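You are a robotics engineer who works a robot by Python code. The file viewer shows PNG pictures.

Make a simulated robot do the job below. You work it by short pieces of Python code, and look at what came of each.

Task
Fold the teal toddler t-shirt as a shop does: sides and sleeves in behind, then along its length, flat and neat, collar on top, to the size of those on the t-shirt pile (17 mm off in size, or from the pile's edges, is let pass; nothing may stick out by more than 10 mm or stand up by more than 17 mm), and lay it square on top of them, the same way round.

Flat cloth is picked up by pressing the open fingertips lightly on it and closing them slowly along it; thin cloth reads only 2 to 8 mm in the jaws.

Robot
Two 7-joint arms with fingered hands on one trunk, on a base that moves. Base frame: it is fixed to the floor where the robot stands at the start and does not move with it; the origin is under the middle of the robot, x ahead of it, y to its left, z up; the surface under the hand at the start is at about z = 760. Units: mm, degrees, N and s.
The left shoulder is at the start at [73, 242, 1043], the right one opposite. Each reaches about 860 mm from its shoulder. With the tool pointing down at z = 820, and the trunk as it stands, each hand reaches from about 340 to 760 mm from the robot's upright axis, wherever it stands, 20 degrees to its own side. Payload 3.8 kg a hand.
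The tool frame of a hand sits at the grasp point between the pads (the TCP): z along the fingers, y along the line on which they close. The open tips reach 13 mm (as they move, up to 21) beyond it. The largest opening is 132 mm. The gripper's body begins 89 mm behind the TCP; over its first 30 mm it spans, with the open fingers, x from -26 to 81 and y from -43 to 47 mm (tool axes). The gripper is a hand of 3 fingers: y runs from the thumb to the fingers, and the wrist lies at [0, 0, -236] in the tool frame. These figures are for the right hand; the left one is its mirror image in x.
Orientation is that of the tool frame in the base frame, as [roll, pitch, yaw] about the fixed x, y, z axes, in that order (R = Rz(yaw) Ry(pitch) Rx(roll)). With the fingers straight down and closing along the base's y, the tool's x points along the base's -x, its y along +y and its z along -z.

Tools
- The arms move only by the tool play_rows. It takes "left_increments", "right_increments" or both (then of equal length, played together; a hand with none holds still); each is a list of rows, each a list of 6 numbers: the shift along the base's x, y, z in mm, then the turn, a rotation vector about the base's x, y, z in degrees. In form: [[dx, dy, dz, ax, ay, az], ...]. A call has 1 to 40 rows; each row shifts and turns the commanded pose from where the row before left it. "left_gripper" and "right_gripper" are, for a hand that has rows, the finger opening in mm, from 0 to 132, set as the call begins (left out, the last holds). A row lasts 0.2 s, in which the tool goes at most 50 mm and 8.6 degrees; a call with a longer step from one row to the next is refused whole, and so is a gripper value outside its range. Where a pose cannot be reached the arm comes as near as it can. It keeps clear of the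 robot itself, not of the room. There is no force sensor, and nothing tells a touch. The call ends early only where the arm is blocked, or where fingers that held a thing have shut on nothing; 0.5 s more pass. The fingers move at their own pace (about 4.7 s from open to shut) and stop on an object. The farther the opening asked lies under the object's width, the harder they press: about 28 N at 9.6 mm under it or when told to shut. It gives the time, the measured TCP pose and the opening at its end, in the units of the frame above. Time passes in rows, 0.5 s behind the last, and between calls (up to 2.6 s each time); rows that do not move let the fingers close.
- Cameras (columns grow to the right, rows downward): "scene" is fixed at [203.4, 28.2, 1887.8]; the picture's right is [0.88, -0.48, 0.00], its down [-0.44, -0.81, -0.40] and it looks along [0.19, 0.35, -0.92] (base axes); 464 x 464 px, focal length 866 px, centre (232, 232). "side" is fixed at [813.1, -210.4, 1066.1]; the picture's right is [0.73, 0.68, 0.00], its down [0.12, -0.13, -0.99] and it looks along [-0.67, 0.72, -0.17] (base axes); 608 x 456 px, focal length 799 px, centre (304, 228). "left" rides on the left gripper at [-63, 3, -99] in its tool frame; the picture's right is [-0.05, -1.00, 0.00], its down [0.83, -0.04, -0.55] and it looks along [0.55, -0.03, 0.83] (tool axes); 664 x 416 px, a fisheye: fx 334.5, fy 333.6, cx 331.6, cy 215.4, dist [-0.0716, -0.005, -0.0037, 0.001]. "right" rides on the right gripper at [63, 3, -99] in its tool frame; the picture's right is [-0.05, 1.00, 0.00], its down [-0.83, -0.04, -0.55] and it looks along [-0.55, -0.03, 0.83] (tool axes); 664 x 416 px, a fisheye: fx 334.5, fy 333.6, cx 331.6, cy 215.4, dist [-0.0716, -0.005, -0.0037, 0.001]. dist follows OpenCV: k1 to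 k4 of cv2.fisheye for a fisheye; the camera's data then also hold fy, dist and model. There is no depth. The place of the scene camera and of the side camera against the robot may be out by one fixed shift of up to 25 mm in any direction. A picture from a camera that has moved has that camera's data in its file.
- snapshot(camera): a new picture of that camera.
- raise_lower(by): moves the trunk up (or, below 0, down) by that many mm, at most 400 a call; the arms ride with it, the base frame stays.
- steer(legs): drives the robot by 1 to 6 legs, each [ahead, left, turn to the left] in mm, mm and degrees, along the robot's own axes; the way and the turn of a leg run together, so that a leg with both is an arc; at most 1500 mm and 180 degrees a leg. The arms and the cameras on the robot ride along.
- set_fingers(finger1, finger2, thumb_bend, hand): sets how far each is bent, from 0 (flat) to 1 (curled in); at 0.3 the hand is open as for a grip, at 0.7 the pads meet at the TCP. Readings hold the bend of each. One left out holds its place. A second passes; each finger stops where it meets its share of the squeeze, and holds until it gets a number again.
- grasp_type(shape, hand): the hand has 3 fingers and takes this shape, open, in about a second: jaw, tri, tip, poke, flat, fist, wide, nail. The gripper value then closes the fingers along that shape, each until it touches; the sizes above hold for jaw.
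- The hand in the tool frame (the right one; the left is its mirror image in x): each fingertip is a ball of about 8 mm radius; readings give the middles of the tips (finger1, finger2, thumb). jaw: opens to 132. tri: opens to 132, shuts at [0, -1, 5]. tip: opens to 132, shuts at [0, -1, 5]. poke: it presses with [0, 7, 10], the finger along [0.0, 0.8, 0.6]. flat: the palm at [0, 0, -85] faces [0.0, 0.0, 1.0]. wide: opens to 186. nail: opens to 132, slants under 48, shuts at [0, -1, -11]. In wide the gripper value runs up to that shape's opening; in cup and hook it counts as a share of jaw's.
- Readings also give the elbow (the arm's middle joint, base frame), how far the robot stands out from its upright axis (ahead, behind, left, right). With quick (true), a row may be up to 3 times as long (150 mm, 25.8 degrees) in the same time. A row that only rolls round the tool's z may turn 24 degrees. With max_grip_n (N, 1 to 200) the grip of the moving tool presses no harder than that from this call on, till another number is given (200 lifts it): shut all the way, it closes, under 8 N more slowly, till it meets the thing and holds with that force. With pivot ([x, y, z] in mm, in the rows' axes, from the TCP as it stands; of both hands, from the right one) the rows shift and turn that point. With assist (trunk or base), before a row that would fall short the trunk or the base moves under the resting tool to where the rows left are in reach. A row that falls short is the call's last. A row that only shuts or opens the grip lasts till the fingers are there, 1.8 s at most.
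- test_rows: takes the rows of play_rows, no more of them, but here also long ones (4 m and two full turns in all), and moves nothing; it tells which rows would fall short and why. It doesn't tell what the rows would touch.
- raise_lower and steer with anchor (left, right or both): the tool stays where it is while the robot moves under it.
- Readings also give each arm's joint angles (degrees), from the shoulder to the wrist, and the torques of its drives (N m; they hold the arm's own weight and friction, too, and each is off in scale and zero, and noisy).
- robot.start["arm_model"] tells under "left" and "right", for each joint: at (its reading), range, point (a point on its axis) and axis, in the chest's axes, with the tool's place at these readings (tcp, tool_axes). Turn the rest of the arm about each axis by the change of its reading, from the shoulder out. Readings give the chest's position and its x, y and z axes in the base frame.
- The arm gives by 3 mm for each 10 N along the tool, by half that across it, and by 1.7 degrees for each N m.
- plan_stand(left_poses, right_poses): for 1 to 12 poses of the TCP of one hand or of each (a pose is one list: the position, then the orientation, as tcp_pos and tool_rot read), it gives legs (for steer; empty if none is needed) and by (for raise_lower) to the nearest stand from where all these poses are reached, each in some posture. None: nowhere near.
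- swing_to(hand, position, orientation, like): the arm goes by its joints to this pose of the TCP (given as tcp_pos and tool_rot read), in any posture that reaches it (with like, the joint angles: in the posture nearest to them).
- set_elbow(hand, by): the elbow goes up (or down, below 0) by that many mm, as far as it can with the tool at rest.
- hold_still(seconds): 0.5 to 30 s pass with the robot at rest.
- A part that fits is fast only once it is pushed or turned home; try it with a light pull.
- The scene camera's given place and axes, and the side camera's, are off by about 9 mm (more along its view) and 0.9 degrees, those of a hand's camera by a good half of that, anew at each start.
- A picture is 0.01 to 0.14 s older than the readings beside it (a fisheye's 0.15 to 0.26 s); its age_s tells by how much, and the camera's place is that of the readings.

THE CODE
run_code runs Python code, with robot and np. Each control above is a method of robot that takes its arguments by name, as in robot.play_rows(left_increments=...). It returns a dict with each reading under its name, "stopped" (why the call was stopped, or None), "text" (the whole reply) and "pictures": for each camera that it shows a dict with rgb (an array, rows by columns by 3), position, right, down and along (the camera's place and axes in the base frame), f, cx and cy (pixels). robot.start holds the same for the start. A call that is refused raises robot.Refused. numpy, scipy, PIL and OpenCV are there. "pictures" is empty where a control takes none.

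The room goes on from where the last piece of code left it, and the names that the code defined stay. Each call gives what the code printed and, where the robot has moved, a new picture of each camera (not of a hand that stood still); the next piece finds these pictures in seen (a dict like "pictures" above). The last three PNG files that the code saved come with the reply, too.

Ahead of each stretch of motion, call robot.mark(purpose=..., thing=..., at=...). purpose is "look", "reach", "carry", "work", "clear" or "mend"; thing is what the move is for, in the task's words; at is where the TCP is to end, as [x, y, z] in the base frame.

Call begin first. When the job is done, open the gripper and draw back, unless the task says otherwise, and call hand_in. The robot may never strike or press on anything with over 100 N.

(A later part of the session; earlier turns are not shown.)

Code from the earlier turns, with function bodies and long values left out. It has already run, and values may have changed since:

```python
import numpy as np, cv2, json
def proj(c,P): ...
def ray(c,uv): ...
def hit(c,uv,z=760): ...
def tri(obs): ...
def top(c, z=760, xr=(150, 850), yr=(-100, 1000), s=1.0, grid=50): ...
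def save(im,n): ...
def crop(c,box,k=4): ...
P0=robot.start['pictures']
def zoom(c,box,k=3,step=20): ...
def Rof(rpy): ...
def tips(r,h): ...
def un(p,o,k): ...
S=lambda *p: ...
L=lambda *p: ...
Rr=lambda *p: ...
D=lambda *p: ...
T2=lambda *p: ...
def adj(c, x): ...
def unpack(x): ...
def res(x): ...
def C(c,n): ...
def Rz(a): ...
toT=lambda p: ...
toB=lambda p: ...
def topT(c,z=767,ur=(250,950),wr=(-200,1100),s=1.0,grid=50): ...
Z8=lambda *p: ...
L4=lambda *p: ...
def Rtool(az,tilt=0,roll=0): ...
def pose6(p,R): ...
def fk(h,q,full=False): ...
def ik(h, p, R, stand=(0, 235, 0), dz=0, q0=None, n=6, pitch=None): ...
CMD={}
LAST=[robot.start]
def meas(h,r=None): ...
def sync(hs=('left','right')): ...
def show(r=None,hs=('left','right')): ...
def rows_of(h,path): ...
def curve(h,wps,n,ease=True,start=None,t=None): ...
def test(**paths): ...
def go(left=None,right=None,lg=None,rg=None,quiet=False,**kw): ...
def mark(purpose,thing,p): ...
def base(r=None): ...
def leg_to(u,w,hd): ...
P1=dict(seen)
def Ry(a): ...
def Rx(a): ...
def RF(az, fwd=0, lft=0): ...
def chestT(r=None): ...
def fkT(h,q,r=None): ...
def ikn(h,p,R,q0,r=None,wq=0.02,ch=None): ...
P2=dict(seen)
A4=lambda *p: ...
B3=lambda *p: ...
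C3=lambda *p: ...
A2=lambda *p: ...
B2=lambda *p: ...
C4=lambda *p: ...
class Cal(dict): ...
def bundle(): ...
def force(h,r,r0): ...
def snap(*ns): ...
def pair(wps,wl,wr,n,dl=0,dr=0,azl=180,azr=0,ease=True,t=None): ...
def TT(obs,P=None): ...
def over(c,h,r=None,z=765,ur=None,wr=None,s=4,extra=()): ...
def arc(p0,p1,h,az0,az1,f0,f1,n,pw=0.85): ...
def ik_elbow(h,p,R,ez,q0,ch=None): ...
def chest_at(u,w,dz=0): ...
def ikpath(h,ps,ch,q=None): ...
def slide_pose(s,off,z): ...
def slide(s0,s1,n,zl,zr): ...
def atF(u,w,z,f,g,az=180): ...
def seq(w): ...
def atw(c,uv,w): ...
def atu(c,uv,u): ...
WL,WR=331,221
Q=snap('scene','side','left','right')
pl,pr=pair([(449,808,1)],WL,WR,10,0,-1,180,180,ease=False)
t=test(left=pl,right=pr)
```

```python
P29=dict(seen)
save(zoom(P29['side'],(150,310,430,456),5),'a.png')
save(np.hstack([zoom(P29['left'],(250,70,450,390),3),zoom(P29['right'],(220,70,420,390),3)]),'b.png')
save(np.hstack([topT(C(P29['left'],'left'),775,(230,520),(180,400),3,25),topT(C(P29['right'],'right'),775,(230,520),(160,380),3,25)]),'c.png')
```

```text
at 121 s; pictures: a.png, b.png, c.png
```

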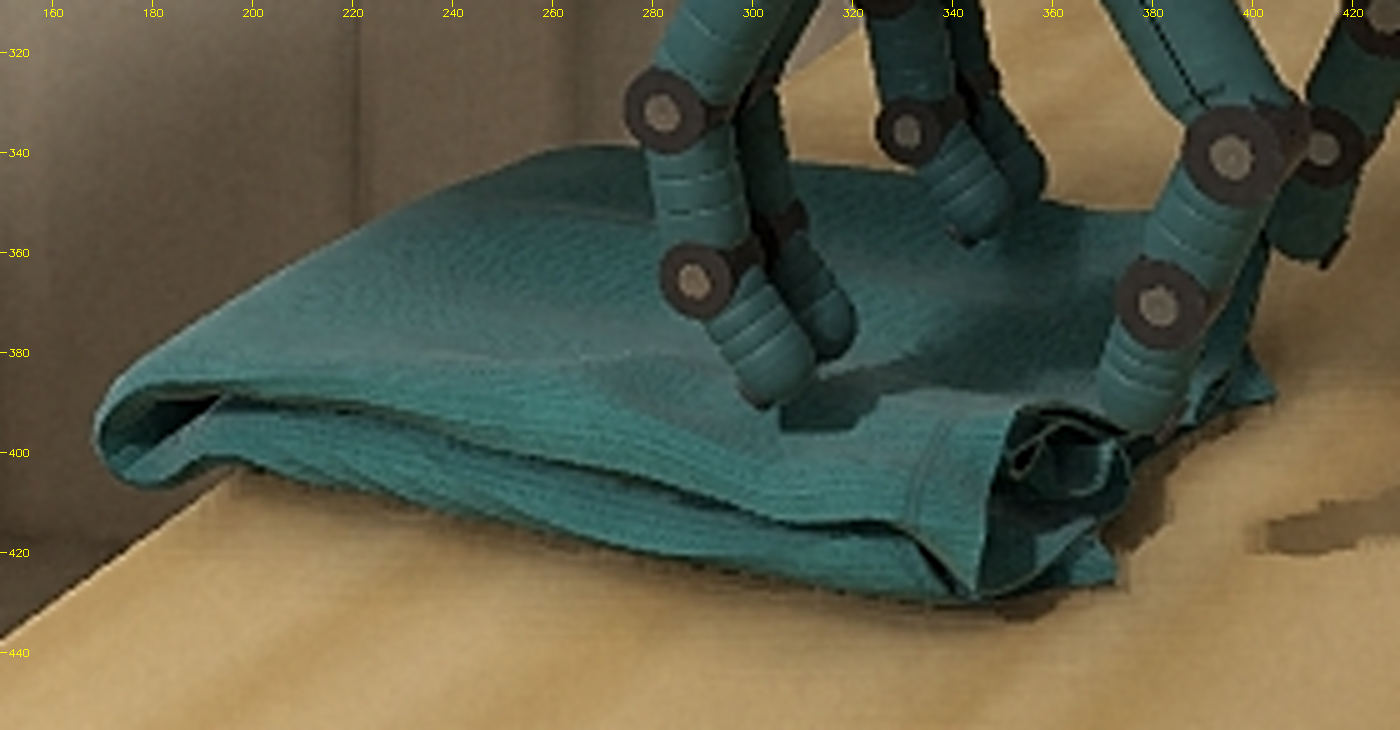

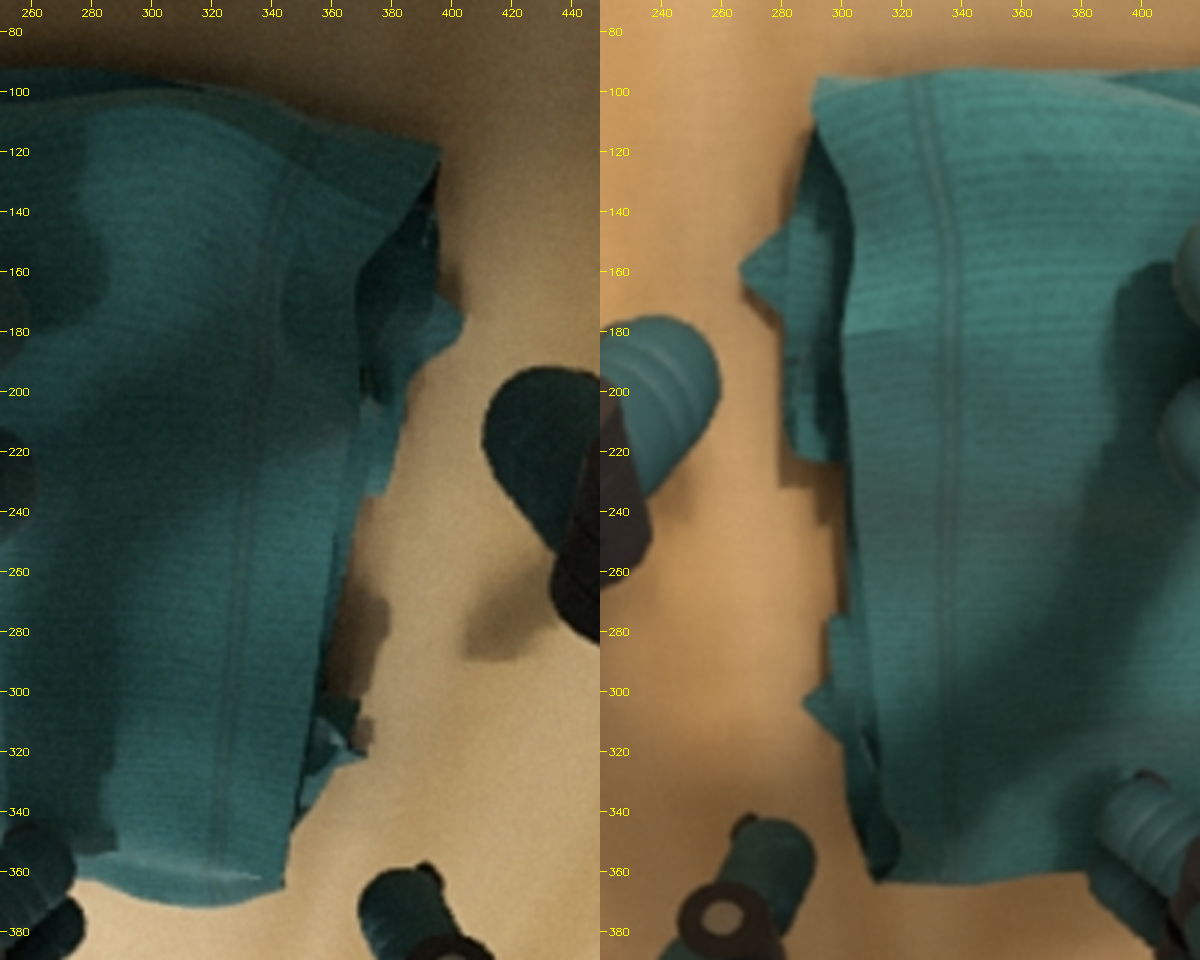

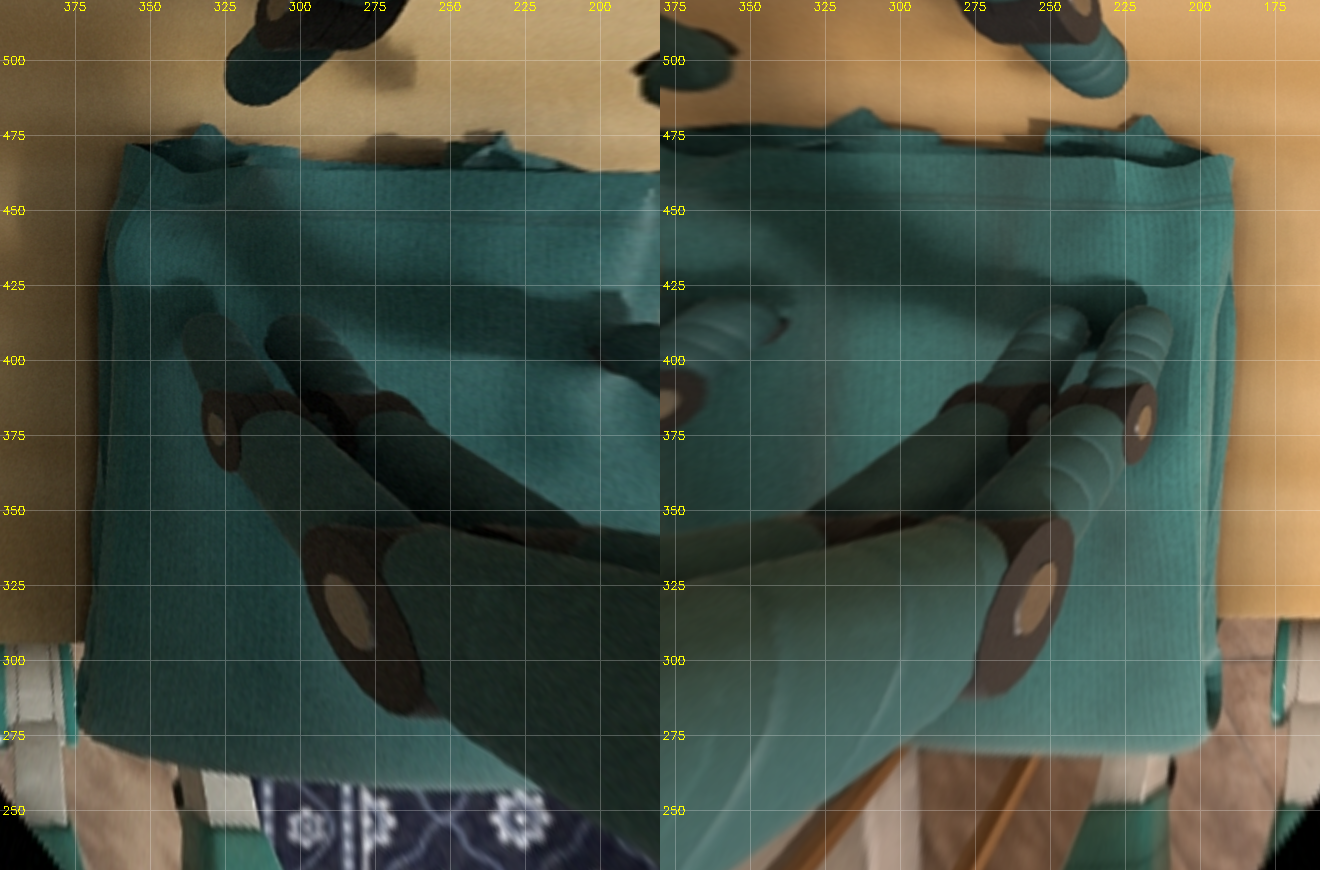

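```python
F=66; G=38; WL,WR=345,229
def approach(h,w,du,dz):
    return curve(h,[((435,(w+CMD[h][0][1])/2,850),RF(180,8)),((320,w,868),RF(180,32)),((238,w,830),RF(180,55)),atF(232+du,w,740+dz,F,G)],17)
pl=approach('left',WL,-3,-2); pr=approach('right',WR,0,0)
print([np.linalg.norm(np.array(rows_of(h,p))[:,3:],axis=1).max() for h,p in (('left',pl),('right',pr))])
for h,p in(('left',pl),('right',pr)):
    print(h,[(np.round((a+R@np.array([0,G,5]))[[0,2]]).tolist()) for a,R in p])
rest=lambda w:[atF(274,w,742,F,G),atF(275,w,763,F,G),atF(278,w,770,F,7),((255,w,860),RF(180,45)),((260,w,1060),RF(180,15))]
t=test(left=pl+rest(WL),right=pr+rest(WR))
if 'fall short' not in t['text']:
    mark('reach','teal toddler t-shirt',(276,345,778))
    r=go(pl,pr,60,60); print(toT(r['left_elbow']),toT(r['right_elbow']))
```

```text
[np.float64(5.155472573804995), np.float64(5.1599729085581485)]
left [[411.0, 806.0], [409.0, 816.0], [404.0, 832.0], [395.0, 841.0], [376.0, 844.0], [351.0, 846.0], [323.0, 846.0], [299.0, 845.0], [278.0, 841.0], [256.0, 833.0], [236.0, 822.0], [223.0, 809.0], [221.0, 794.0], [224.0, 773.0], [226.0, 754.0], [228.0, 742.0], [229.0, 738.0]]
right [[411.0, 805.0], [409.0, 815.0], [404.0, 831.0], [395.0, 841.0], [377.0, 844.0], [352.0, 846.0], [324.0, 846.0], [299.0, 845.0], [278.0, 841.0], [256.0, 834.0], [236.0, 822.0], [223.0, 809.0], [221.0, 794.0], [224.0, 774.0], [228.0, 756.0], [231.0, 744.0], [232.0, 740.0]]
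every row is in reach
left fingertips at the last pose, as now bent (base frame): [[92.0, 414.0, 1044.0], [100.0, 391.0, 1045.0], [160.0, 426.0, 1065.0]]
right fingertips at the last pose, as now bent (base frame): [[140.0, 282.0, 1046.0], [133.0, 304.0, 1045.0], [201.0, 316.0, 1065.0]]
t 124.6 stopped None
  left [239.7 345.4 773.7] err [-0.2  0.4 -1. ] [-0.1  0.2 -0.1] w 59.2 q [123.0, 25.0, -127.0, 135.0, -160.0, 111.0, 153.0] tips [[-12.1, 38.1, 4.9], [11.7, 37.4, 4.7], [-0.3, -38.6, 4.4]]
  right [243.7 228.7 775.7] err [ 0.8 -0.3 -1. ] [-0. -0.  0.] w 59.1 q [116.0, 28.0, -118.0, 132.0, 16.0, -113.0, -38.0] tips [[11.8, 37.7, 5.2], [-11.5, 37.0, 6.1], [-0.1, -39.0, 3.4]]
[ 200.66911209  484.37873349 1068.8       ] [ 199.89918481   46.32413961 1034.9       ]
at 125 s; pictures: scene, right, left, side
```

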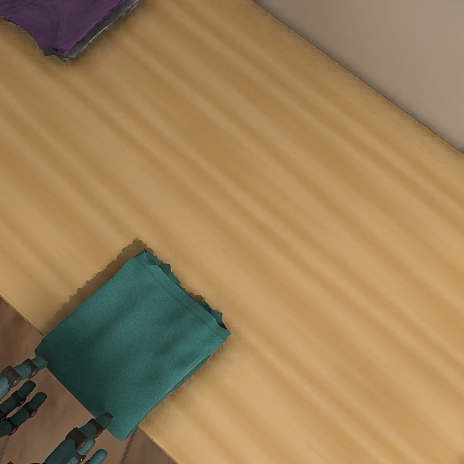

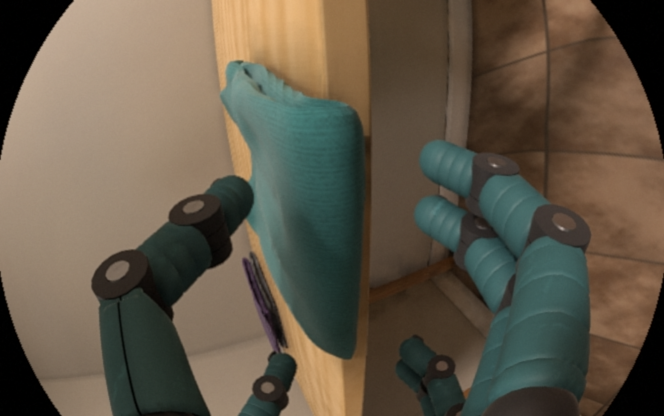

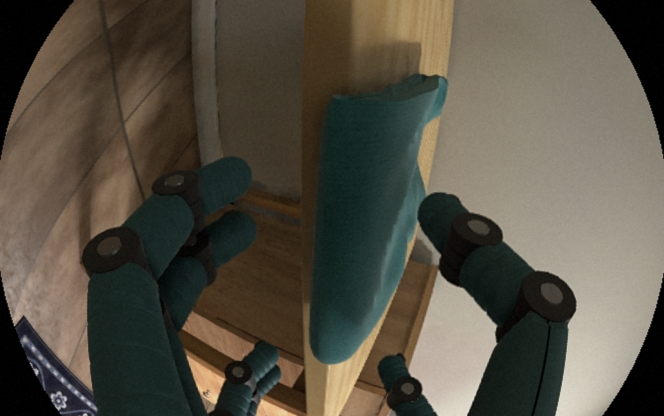

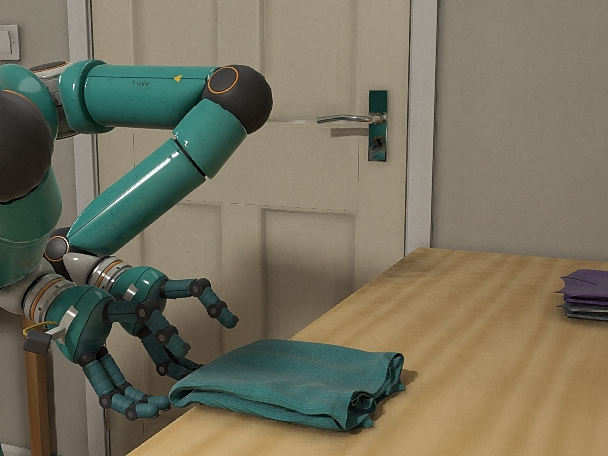

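```python
P30=dict(seen); cr=C(P30['right'],'right'); cl=C(P30['left'],'left')
save(topT(C(P30['scene'],'scene'),777,(220,540),(130,430),3,25),'b.png')
save(zoom(P30['side'],(150,310,430,456),5),'a.png')
print('loop underside r',[atu(cr,(363,170),u) for u in (265,272)],'l',[atu(cl,(317,190),u) for u in (260,267)])
print('table top edge r',[atu(cr,(327,40),u) for u in (288,292)],'l',[atu(cl,(351,30),u) for u in (284,288)])
```

```text
loop underside r [array([265. , 230.3, 755.2]), array([272. , 234.2, 751.5])] l [array([260. , 340.6, 756.4]), array([267. , 336.2, 753. ])]
table top edge r [array([288. , 175.4, 759.2]), array([292. , 175.6, 757.6])] l [array([284. , 407.5, 758. ]), array([288. , 407.5, 756.5])]
at 125 s; pictures: b.png, a.png
```

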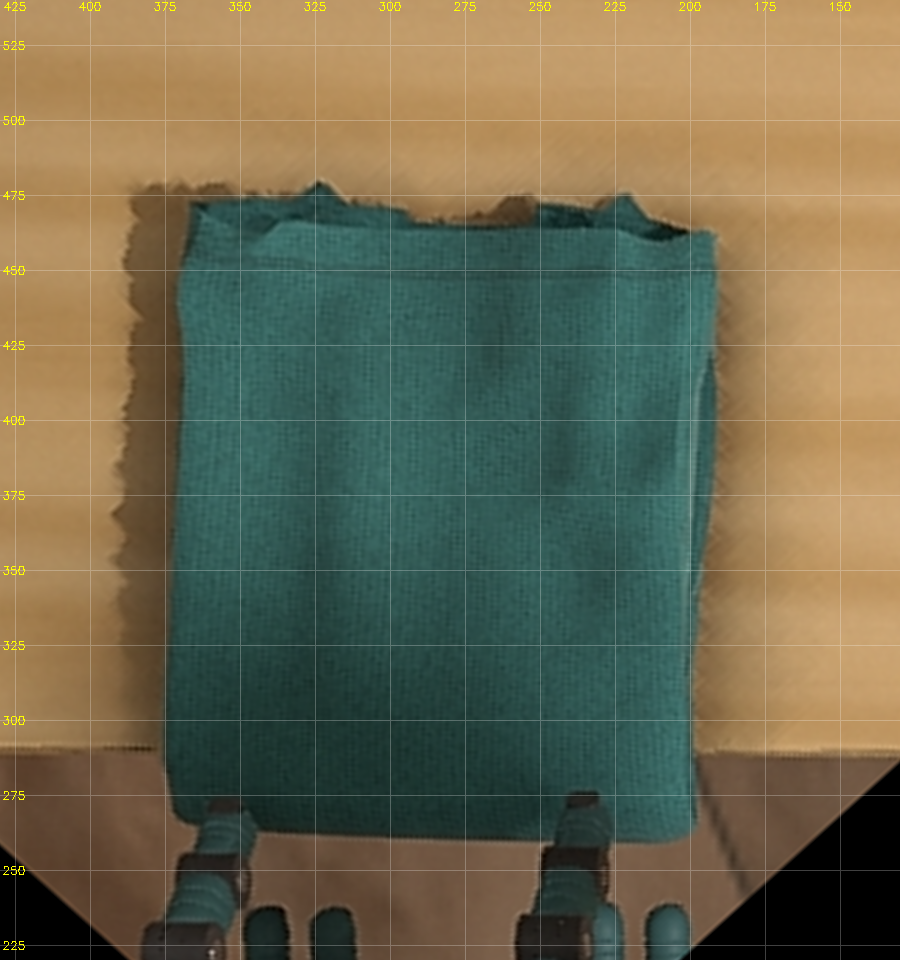

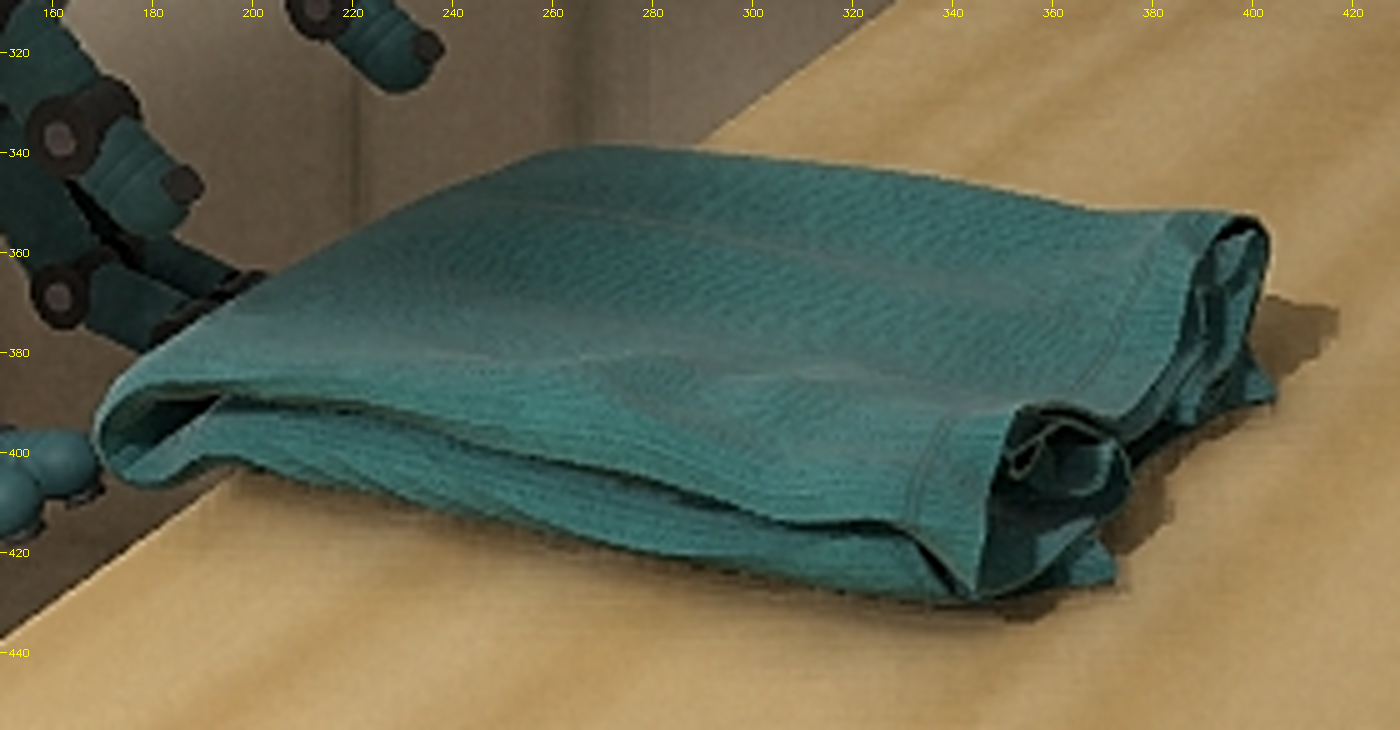

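```python
pl=curve('left',[atF(273,WL,738,F,G),atF(276,WL,748,F,G),atF(276,WL,761,F,G)],9)
pr=curve('right',[atF(275,WR,739,F,G),atF(278,WR,749,F,G),atF(277,WR,762,F,G)],9)
r=go(pl,pr)
Q=snap('side','left','right')
save(np.hstack([zoom(Q['left'],(160,50,480,410),2),zoom(Q['right'],(190,50,510,410),2)]),'a.png')
save(zoom(Q['side'],(120,290,430,456),4),'b.png')
```

```text
t 126.6 stopped None
  left [286.8 345.4 797.3] err [-0.   0.4 -0.4] [ 0.1 -0.  -0.1] w 59.2 q [128.0, 31.0, -127.0, 132.0, -160.0, 101.0, 149.0] tips [[-12.1, 38.1, 4.9], [11.7, 37.4, 4.7], [-0.3, -38.6, 4.4]]
  right [288.9 228.6 798.3] err [ 1.  -0.4 -0.4] [-0.1  0.1 -0.1] w 59.1 q [120.0, 34.0, -116.0, 130.0, 17.0, -104.0, -43.0] tips [[11.8, 37.7, 5.2], [-12.2, 38.5, 5.8], [-0.1, -39.0, 3.4]]
at 127 s; pictures: scene, right, left, side, a.png, b.png
```

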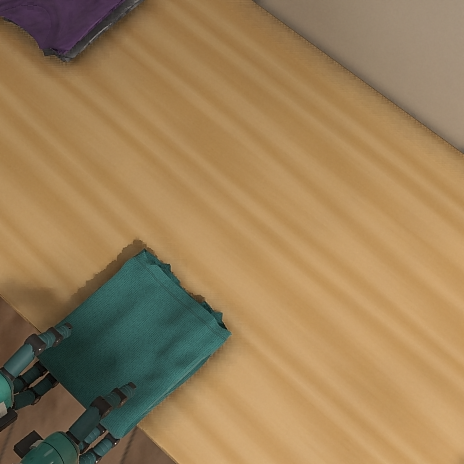

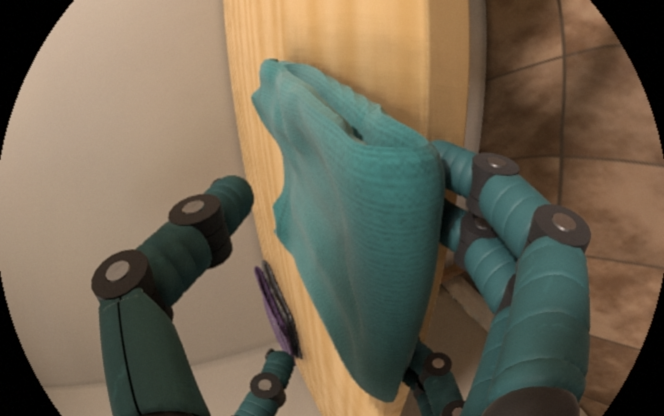

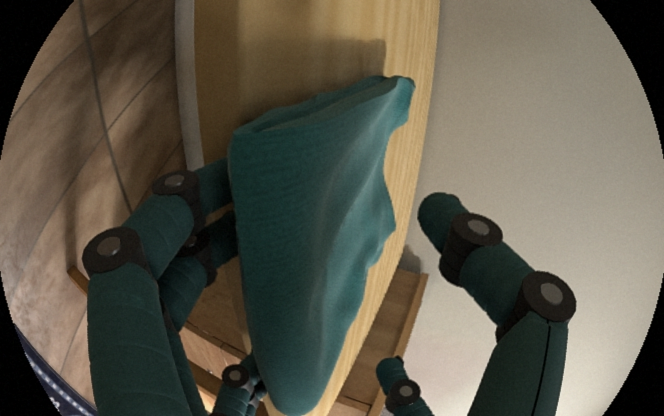

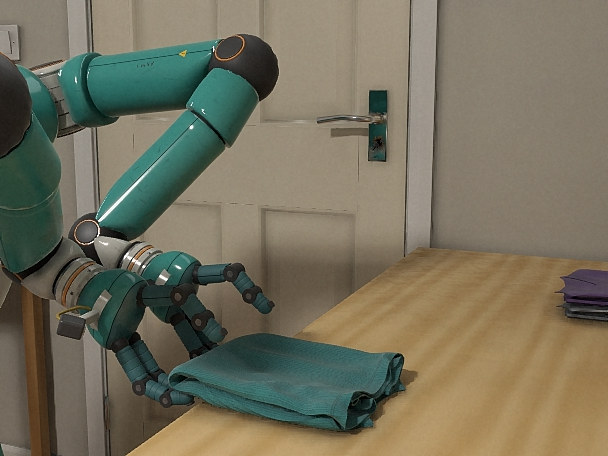

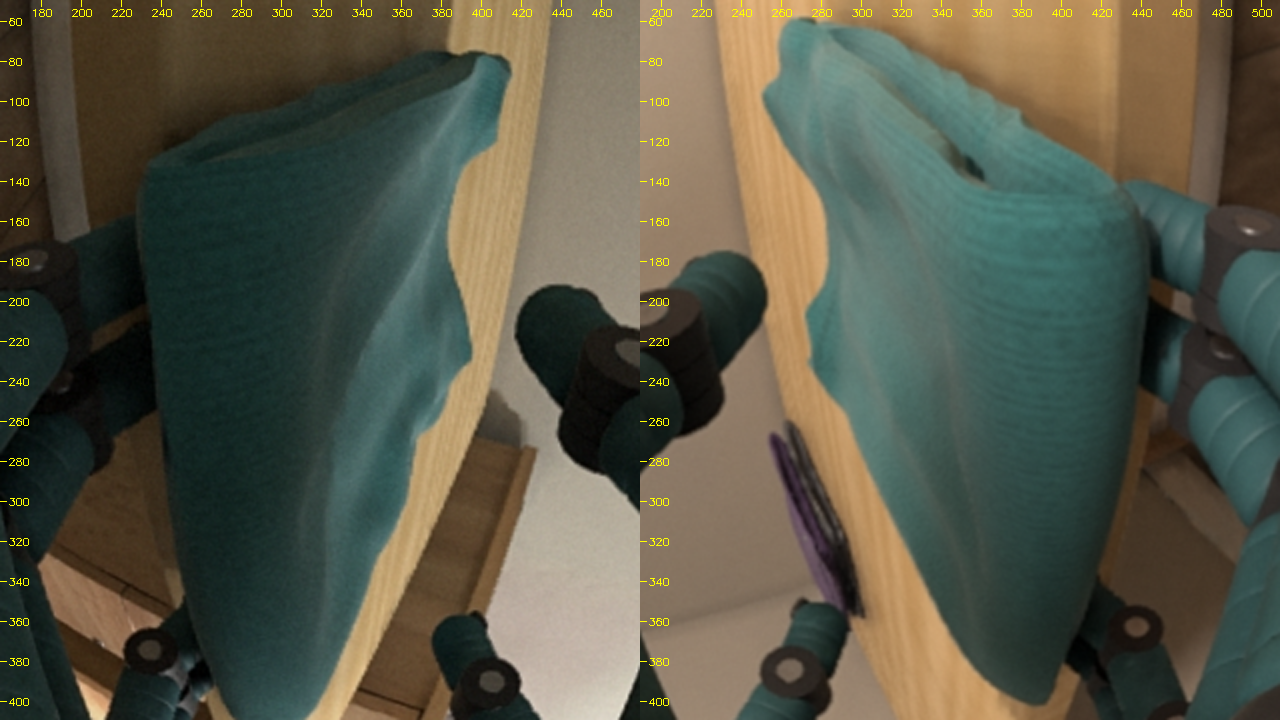

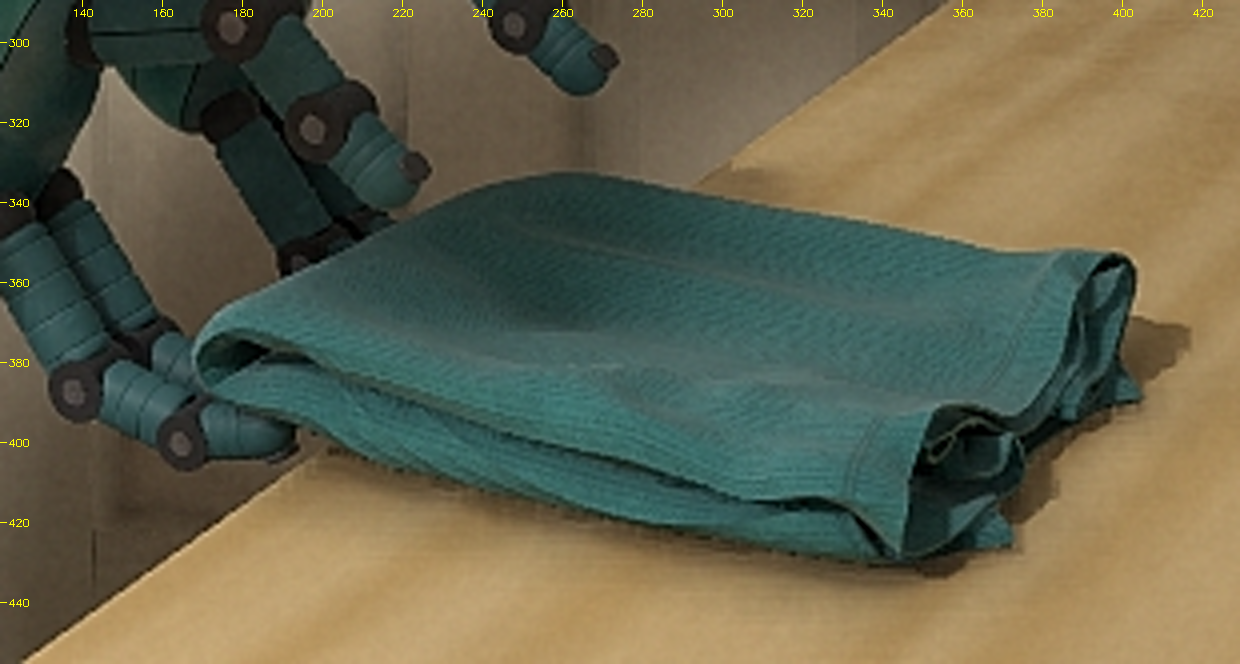

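```python
mark('carry','teal toddler t-shirt',(800,822,828))
pl=[];pr=[]
for i in range(1,14):
    s=min(i/11,1); g=38-30*s
    pl.append(atF(276+3*s,WL,761+8*s,F,g)); pr.append(atF(277+3*s,WR,762+8*s,F,g))
r=go(pl,pr,0,0,max_grip_n=12)
Q=snap('side','left','right','scene')
save(np.hstack([zoom(Q['left'],(160,50,480,410),2),zoom(Q['right'],(190,50,510,410),2)]),'a.png')
save(zoom(Q['side'],(120,290,430,456),4),'b.png')
```

```text
t 129.8 stopped None
  left [277.1 345.2 777.5] err [-0.6  0.2 -0.8] [ 0.1 -0.  -0.1] w 0.0 q [125.0, 29.0, -128.0, 131.0, -161.0, 103.0, 151.0] tips [[-12.0, 7.8, 5.6], [11.9, 7.4, 5.5], [0.1, -12.4, 6.7]]
  right [279.6 228.7 778.4] err [ 0.9 -0.3 -0.9] [-0. -0.  0.] w 0.0 q [117.0, 32.0, -118.0, 128.0, 15.0, -106.0, -41.0] tips [[11.6, 8.3, 5.4], [-12.2, 8.9, 5.1], [0.1, -12.0, 6.5]]
at 130 s; pictures: scene, right, left, side, a.png, b.png
```

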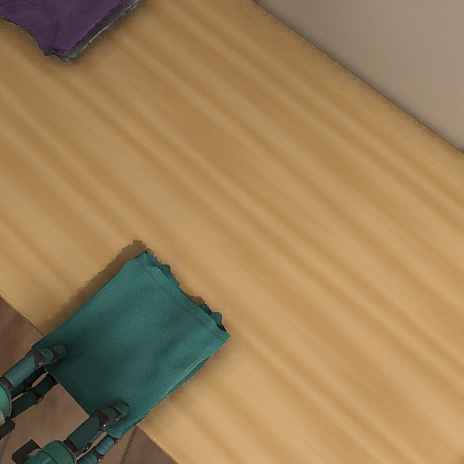

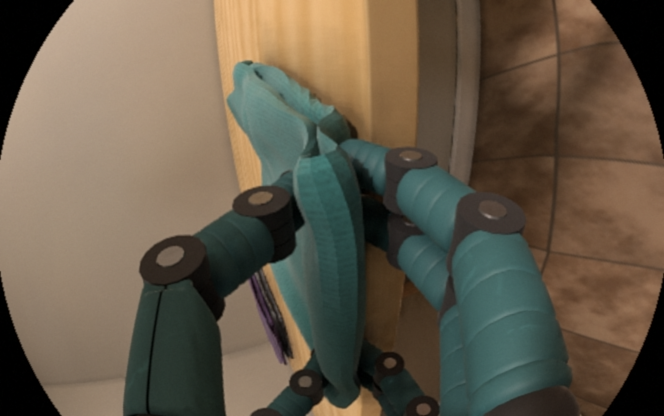

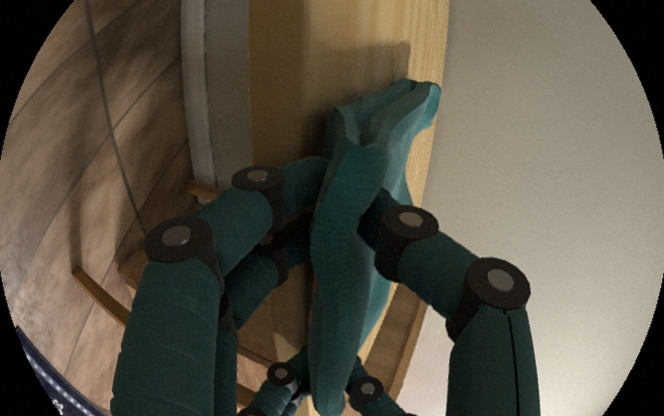

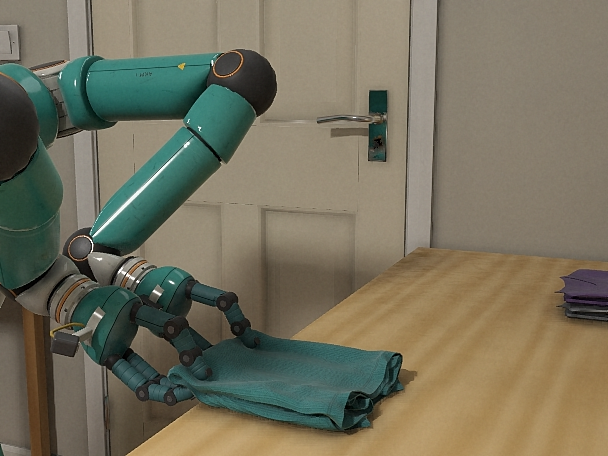

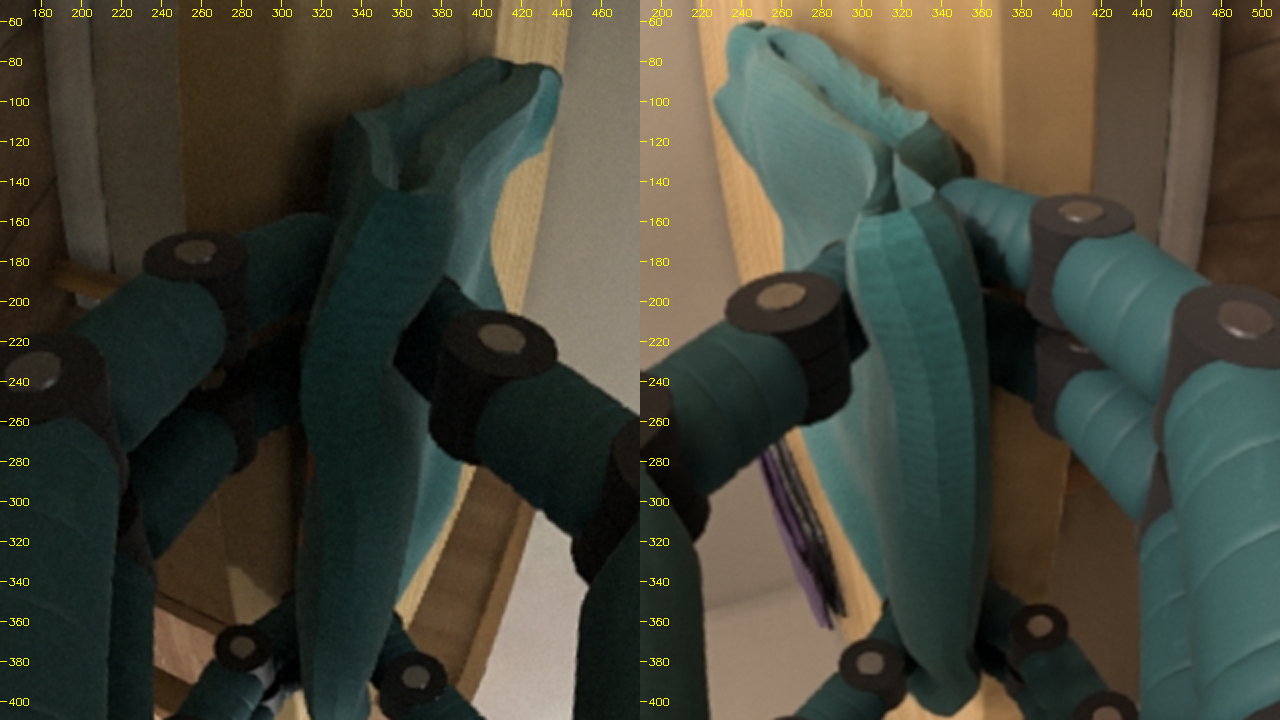

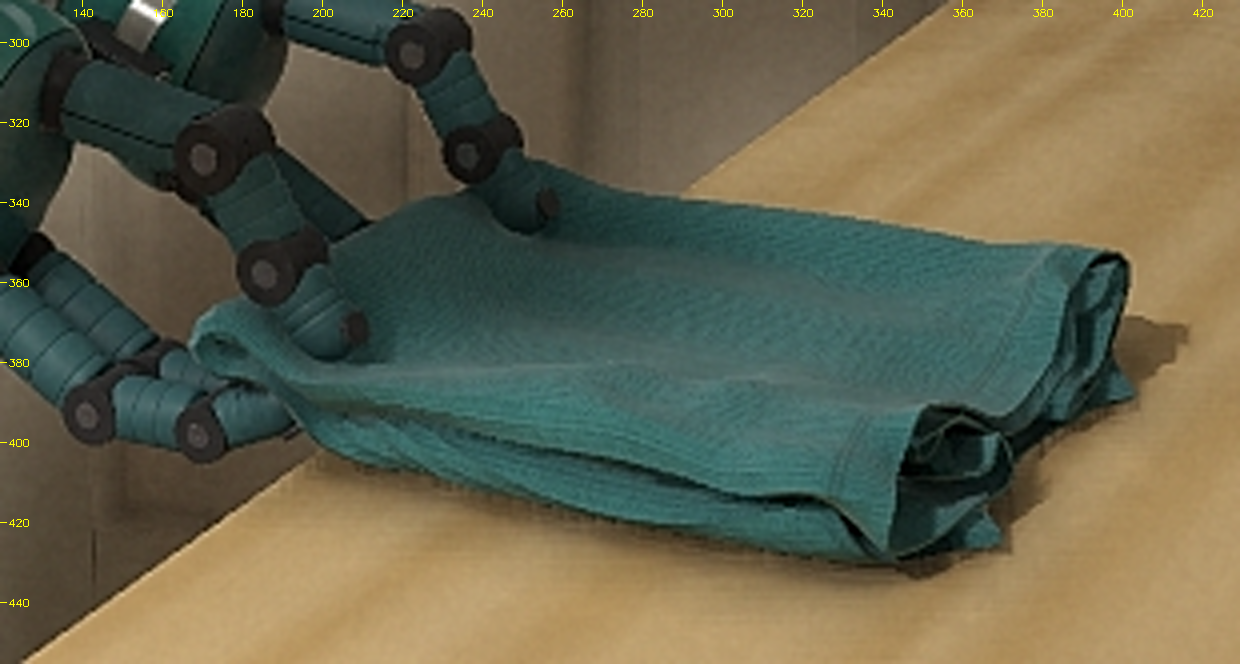

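```python
csd=C(P0['side'],'side'); cl1=C(P1['left'],'left'); cl0=C(P0['left'],'left'); cl2=C(P2['left'],'left')
def t2(obs):
    p,e=tri(obs); return toT(p).round(0),np.round(e,1)
print('handle tip',t2([(csd,(318,120)),(cl1,(81,381))]))
print('handle root',t2([(csd,(378,119)),(cl1,(30,328))]))
print('plate bottom',t2([(csd,(378,161)),(cl1,(44,281))]))
print('table corner FL',toT(hit(cl1,(87,170),762)).round(0),'left edge',toT(hit(cl1,(75,80),762)).round(0),toT(hit(cl1,(75,10),762)).round(0))
print('wall foot',[toT(hit(cl1,uv,0)).round(0) for uv in [(220,175),(233,255),(215,345)]])
print('trunk outline at base u=59',[atw(csd,uv,236) for uv in [(185,200),(180,260),(160,310),(130,365),(100,410)]])
print('trunk outline at base u=8',[atw(csd,uv,236) for uv in [(150,180),(148,240),(125,305),(85,372),(50,410),(85,445)]])
print(LAST[0]['stands out'],base())
save(zoom(P1['left'],(0,100,330,416),3),'a.png')
```

```text
handle tip (array([  81., 1081., 1020.]), array([0.7, 0.9]))
handle root (array([ 203., 1107., 1023.]), array([0.7, 0.9]))
plate bottom (array([ 197., 1140.,  933.]), array([2.4, 3.4]))
table corner FL [ 299. 1107.  762.] left edge [ 452. 1102.  762.] [ 574. 1105.  762.]
wall foot [array([ -97., 1138.,    0.]), array([-509., 1133.,    0.]), array([-1306.,  1394.,     0.])]
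trunk outline at base u=59 [array([269.4, 236. , 969.5]), array([261.7, 236. , 905.6]), array([235.2, 236. , 848.6]), array([194. , 236. , 781.2]), array([150.8, 236. , 721.5])]
trunk outline at base u=8 [array([227.6, 236. , 988.4]), array([222.8, 236. , 924.1]), array([190.3, 236. , 849.3]), array([132.2, 236. , 764.3]), array([ 78.9, 236. , 709.9]), array([127.3, 236. , 674.8])]
[520.0, 280.0, 300.0, 330.0] [-211.12412021  276.90831672   -0.5       ]
at 130 s; pictures: a.png
```

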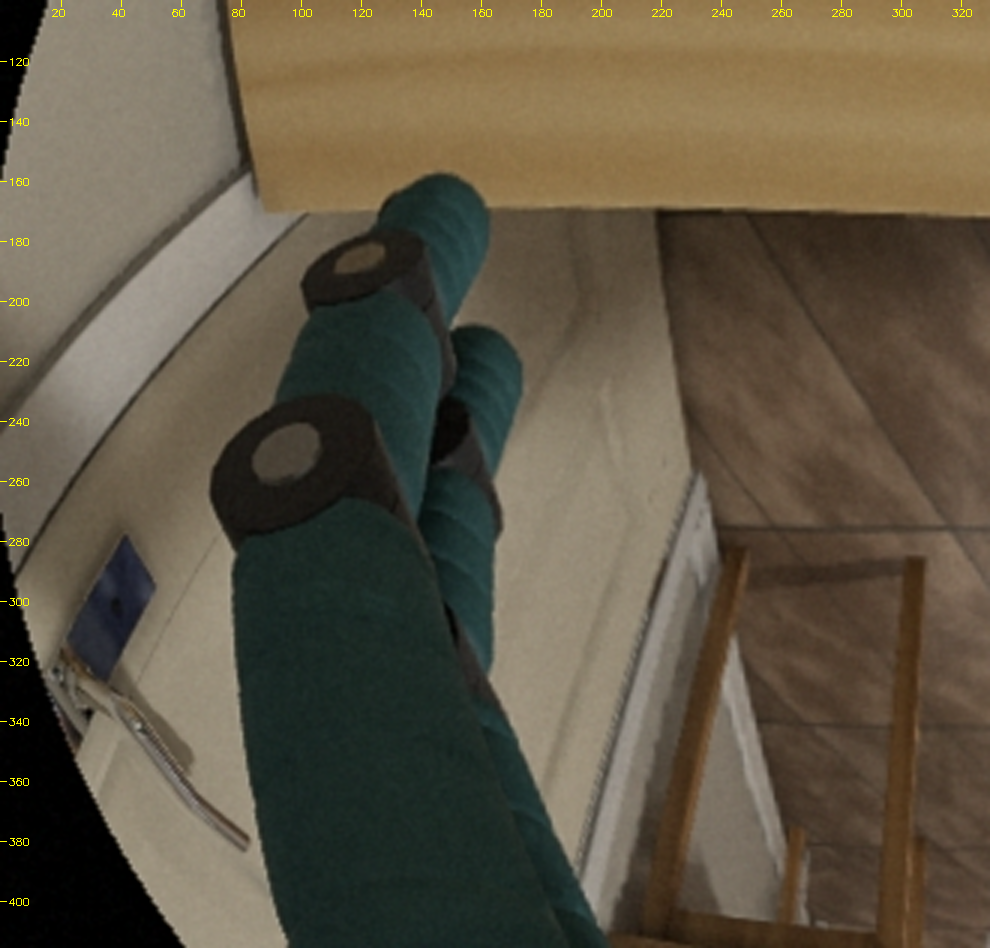

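```python
chn=chestT(); bn=base()
def chest_at(u,w,hd=0,dz=0):
    Rr_=Rz(hd-bn[2]); return (Rr_@(chn[0]-[bn[0],bn[1],0])+[u,w,dz],Rr_@chn[1])
lay=[(690,1040,20),(590,1025,20),(590,1000,18),(690,905,5),(780,835,-6)]
for bu,bw in[(155,680),(155,700),(155,730)]:
    ch=chest_at(bu,bw); print('base',bu,bw)
    for h,w,q in(('left',823,[147,59,-92,110,-85,80,90]),('right',707,[138,58,-80,110,89,-88,-82])):
        ikpath(h,[((u,w,z),RF(180,f)) for u,z,f in lay],ch,q)
```

```text
base 155 680
   left [ 690  823 1040] 0.0 [146.  69. -90. 105. -78.  85.  66.] [ 465. 1083. 1231.]
   left [ 590  823 1025] 0.0 [151.  76. -88. 126. -75.  85.  81.] [ 434. 1112. 1238.]
   left [ 590  823 1000] 0.0 [148.  75. -89. 127. -76.  83.  82.] [ 440. 1112. 1230.]
   left [690 823 905] 0.0 [133.  63. -94. 100. -76.  79.  62.] [ 504. 1070. 1175.]
   left [780 823 835] 0.0 [122.  44. -94.  58. -70.  86.  38.] [ 555.  984. 1107.]
   right [ 690  707 1040] 0.0 [ 142.   41.  -78.   88.   96.  -93. -102.] [ 532.  422. 1214.]
   right [ 590  707 1025] 0.0 [144.  44. -76. 109. 100. -93. -83.] [ 522.  409. 1229.]
   right [ 590  707 1000] 0.0 [142.  44. -77. 109.  99. -91. -83.] [ 529.  408. 1216.]
   right [690 707 905] 0.0 [ 129.   37.  -81.   83.   99.  -87. -106.] [ 559.  429. 1139.]
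   right [780 707 835] 0.1 [ 123.   14.  -82.   26.  101.  -94. -142.] [ 553.  545. 1072.]
base 155 700
   left [ 690  823 1040] 0.0 [147.  66. -90. 104. -78.  85.  68.] [ 473. 1088. 1234.]
   left [ 590  823 1025] 0.0 [151.  72. -88. 125. -74.  85.  84.] [ 445. 1115. 1244.]
   left [ 590  823 1000] 0.0 [148.  72. -89. 126. -76.  83.  84.] [ 452. 1115. 1235.]
   left [690 823 905] 0.0 [133.  61. -94.  99. -76.  79.  64.] [ 512. 1075. 1176.]
   left [780 823 835] 0.0 [122.  42. -93.  57. -70.  86.  39.] [ 559.  989. 1105.]
   right [ 690  707 1040] 0.0 [ 141.   45.  -78.   91.   96.  -93. -102.] [ 530.  423. 1214.]
   right [ 590  707 1025] 0.0 [144.  48. -75. 112. 101. -93. -84.] [ 519.  409. 1229.]
   right [ 590  707 1000] 0.0 [141.  47. -77. 112. 100. -91. -83.] [ 526.  408. 1216.]
   right [690 707 905] 0.0 [ 128.   41.  -82.   86.   99.  -87. -106.] [ 557.  430. 1140.]
   right [780 707 835] 0.0 [ 122.   20.  -82.   35.  101.  -93. -139.] [ 561.  533. 1075.]
base 155 730
   left [ 690  823 1040] 0.0 [147.  61. -89. 102. -78.  85.  71.] [ 485. 1094. 1238.]
   left [ 590  823 1025] 0.0 [151.  66. -87. 123. -74.  84.  87.] [ 460. 1118. 1251.]
   left [ 590  823 1000] 0.0 [149.  66. -89. 124. -76.  83.  88.] [ 468. 1117. 1242.]
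   left [690 823 905] 0.0 [133.  56. -93.  97. -75.  79.  67.] [ 523. 1081. 1176.]
   left [780 823 835] 0.0 [123.  37. -92.  54. -70.  87.  41.] [ 562.  995. 1102.]
   right [ 690  707 1040] 0.0 [ 140.   50.  -77.   95.   97.  -93. -103.] [ 525.  425. 1212.]
   right [ 590  707 1025] 0.0 [143.  53. -75. 116. 101. -93. -85.] [ 512.  409. 1227.]
   right [ 590  707 1000] 0.0 [140.  53. -76. 117. 100. -91. -85.] [ 519.  408. 1215.]
   right [690 707 905] 0.0 [ 127.   46.  -82.   90.   99.  -87. -107.] [ 552.  432. 1142.]
   right [780 707 835] 0.0 [ 121.   27.  -82.   43.  102.  -92. -137.] [ 567.  526. 1079.]
at 130 s; pictures: none, as the robot has not moved
```

```python
def scan(h,p,R,ch,q0,dzs=(0,60,120,180,240)):
    cp,Rc=ch; e,q=ikn(h,p,R,q0,ch=ch); z0=(cp+Rc@fk(h,q,True)[3][3])[2]; out=[]
    for dz in dzs:
        a,err,q,el=ik_elbow(h,np.array(p,float),R,z0+dz,q,ch); out.append((el.tolist(),float(err),q.tolist()))
    return out
for bu,bw in[(155,680)]:
    ch=chest_at(bu,bw)
    for u,z,f in[(700,1040,8),(600,1015,5),(600,1000,0),(690,905,0),(780,835,-6)]:
        print(u,z,f)
        for o in scan('left',(u,823,z),RF(180,f),ch,[147,59,-92,110,-85,80,90],(0,50,100,150)): print('    ',o)
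```

```text
700 1040 8
     ([488.0, 1057.0, 1222.0], 0.0, [143.0, 63.0, -88.0, 90.0, -69.0, 93.0, 57.0])
     ([461.0, 1040.0, 1272.0], 0.0, [158.0, 61.0, -111.0, 90.0, -58.0, 82.0, 52.0])
     ([436.0, 1008.0, 1313.0], 0.2, [170.0, 55.0, -131.0, 89.0, -46.0, 72.0, 44.0])
     ([436.0, 1006.0, 1314.0], 1.4, [170.0, 55.0, -131.0, 89.0, -45.0, 72.0, 44.0])
600 1015 5
     ([458.0, 1095.0, 1226.0], 0.0, [145.0, 71.0, -88.0, 113.0, -64.0, 90.0, 71.0])
     ([428.0, 1080.0, 1276.0], 0.0, [163.0, 70.0, -111.0, 112.0, -57.0, 79.0, 65.0])
     ([415.0, 1066.0, 1299.0], 1.2, [170.0, 67.0, -121.0, 112.0, -53.0, 75.0, 61.0])
     ([416.0, 1063.0, 1300.0], 3.3, [170.0, 66.0, -121.0, 112.0, -53.0, 75.0, 61.0])
600 1000 0
     ([468.0, 1091.0, 1217.0], 0.0, [143.0, 70.0, -88.0, 110.0, -62.0, 91.0, 69.0])
     ([441.0, 1075.0, 1267.0], 0.0, [159.0, 68.0, -110.0, 109.0, -55.0, 81.0, 62.0])
     ([421.0, 1052.0, 1302.0], 0.6, [170.0, 64.0, -125.0, 109.0, -48.0, 73.0, 56.0])
     ([422.0, 1050.0, 1303.0], 2.5, [170.0, 63.0, -126.0, 109.0, -48.0, 73.0, 56.0])
690 905 0
     ([512.0, 1061.0, 1168.0], 0.0, [131.0, 61.0, -93.0, 95.0, -72.0, 83.0, 59.0])
     ([499.0, 1040.0, 1218.0], 0.0, [145.0, 59.0, -113.0, 95.0, -62.0, 72.0, 54.0])
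     ([483.0, 998.0, 1268.0], 0.0, [158.0, 52.0, -134.0, 94.0, -46.0, 61.0, 45.0])
     ([471.0, 959.0, 1295.0], 1.4, [164.0, 45.0, -147.0, 94.0, -33.0, 54.0, 36.0])
780 835 -6
     ([556.0, 986.0, 1101.0], 0.0, [121.0, 44.0, -90.0, 58.0, -73.0, 87.0, 38.0])
     ([551.0, 959.0, 1151.0], 0.0, [133.0, 41.0, -118.0, 58.0, -50.0, 76.0, 32.0])
     ([542.0, 910.0, 1188.0], 1.6, [143.0, 32.0, -147.0, 59.0, -22.0, 67.0, 20.0])
     ([539.0, 913.0, 1195.0], 6.6, [144.0, 33.0, -147.0, 61.0, -22.0, 66.0, 21.0])
at 130 s; pictures: none, as the robot has not moved
```

```python
mark('carry','teal toddler t-shirt',(780,823,835))
pl,pr=pair([(300,860,45),(338,950,18),(355,1035,-4)],WL,WR,18,0,0,180,180)
t=test(left=pl,right=pr)
if 'fall short' not in t['text']:
    r=go(pl,pr); print(toT(r['left_elbow']),toT(r['right_elbow']),r['stands out'])
```

```text
every row is in reach
left fingertips at the last pose, as now bent (base frame): [[203.0, 454.0, 1029.0], [211.0, 432.0, 1029.0], [226.0, 450.0, 1027.0]]
right fingertips at the last pose, as now bent (base frame): [[252.0, 323.0, 1029.0], [244.0, 345.0, 1029.0], [267.0, 341.0, 1028.0]]
t 133.9 stopped None
  left [ 354.2  345.8 1033.2] err [-0.8  0.8 -1.8] [-0.  -0.1 -0.2] w 0.0 q [148.0, 44.0, -102.0, 64.0, -53.0, 96.0, 48.0] tips [[-12.4, 9.0, 7.5], [11.9, 8.6, 6.6], [0.1, -10.4, 4.1]]
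  right [ 355.8  229.6 1034.4] err [ 0.8  0.6 -0.6] [-0.2  0.2 -0. ] w 0.0 q [141.0, 40.0, -87.0, 59.0, 117.0, -103.0, -129.0] tips [[11.5, 8.1, 6.8], [-11.6, 9.3, 6.0], [0.2, -11.7, 4.7]]
[ 151.23746594  547.38510109 1236.        ] [ 167.66566631   22.08697218 1207.        ] [640.0, 280.0, 350.0, 330.0]
at 134 s; pictures: scene, right, left, side
```

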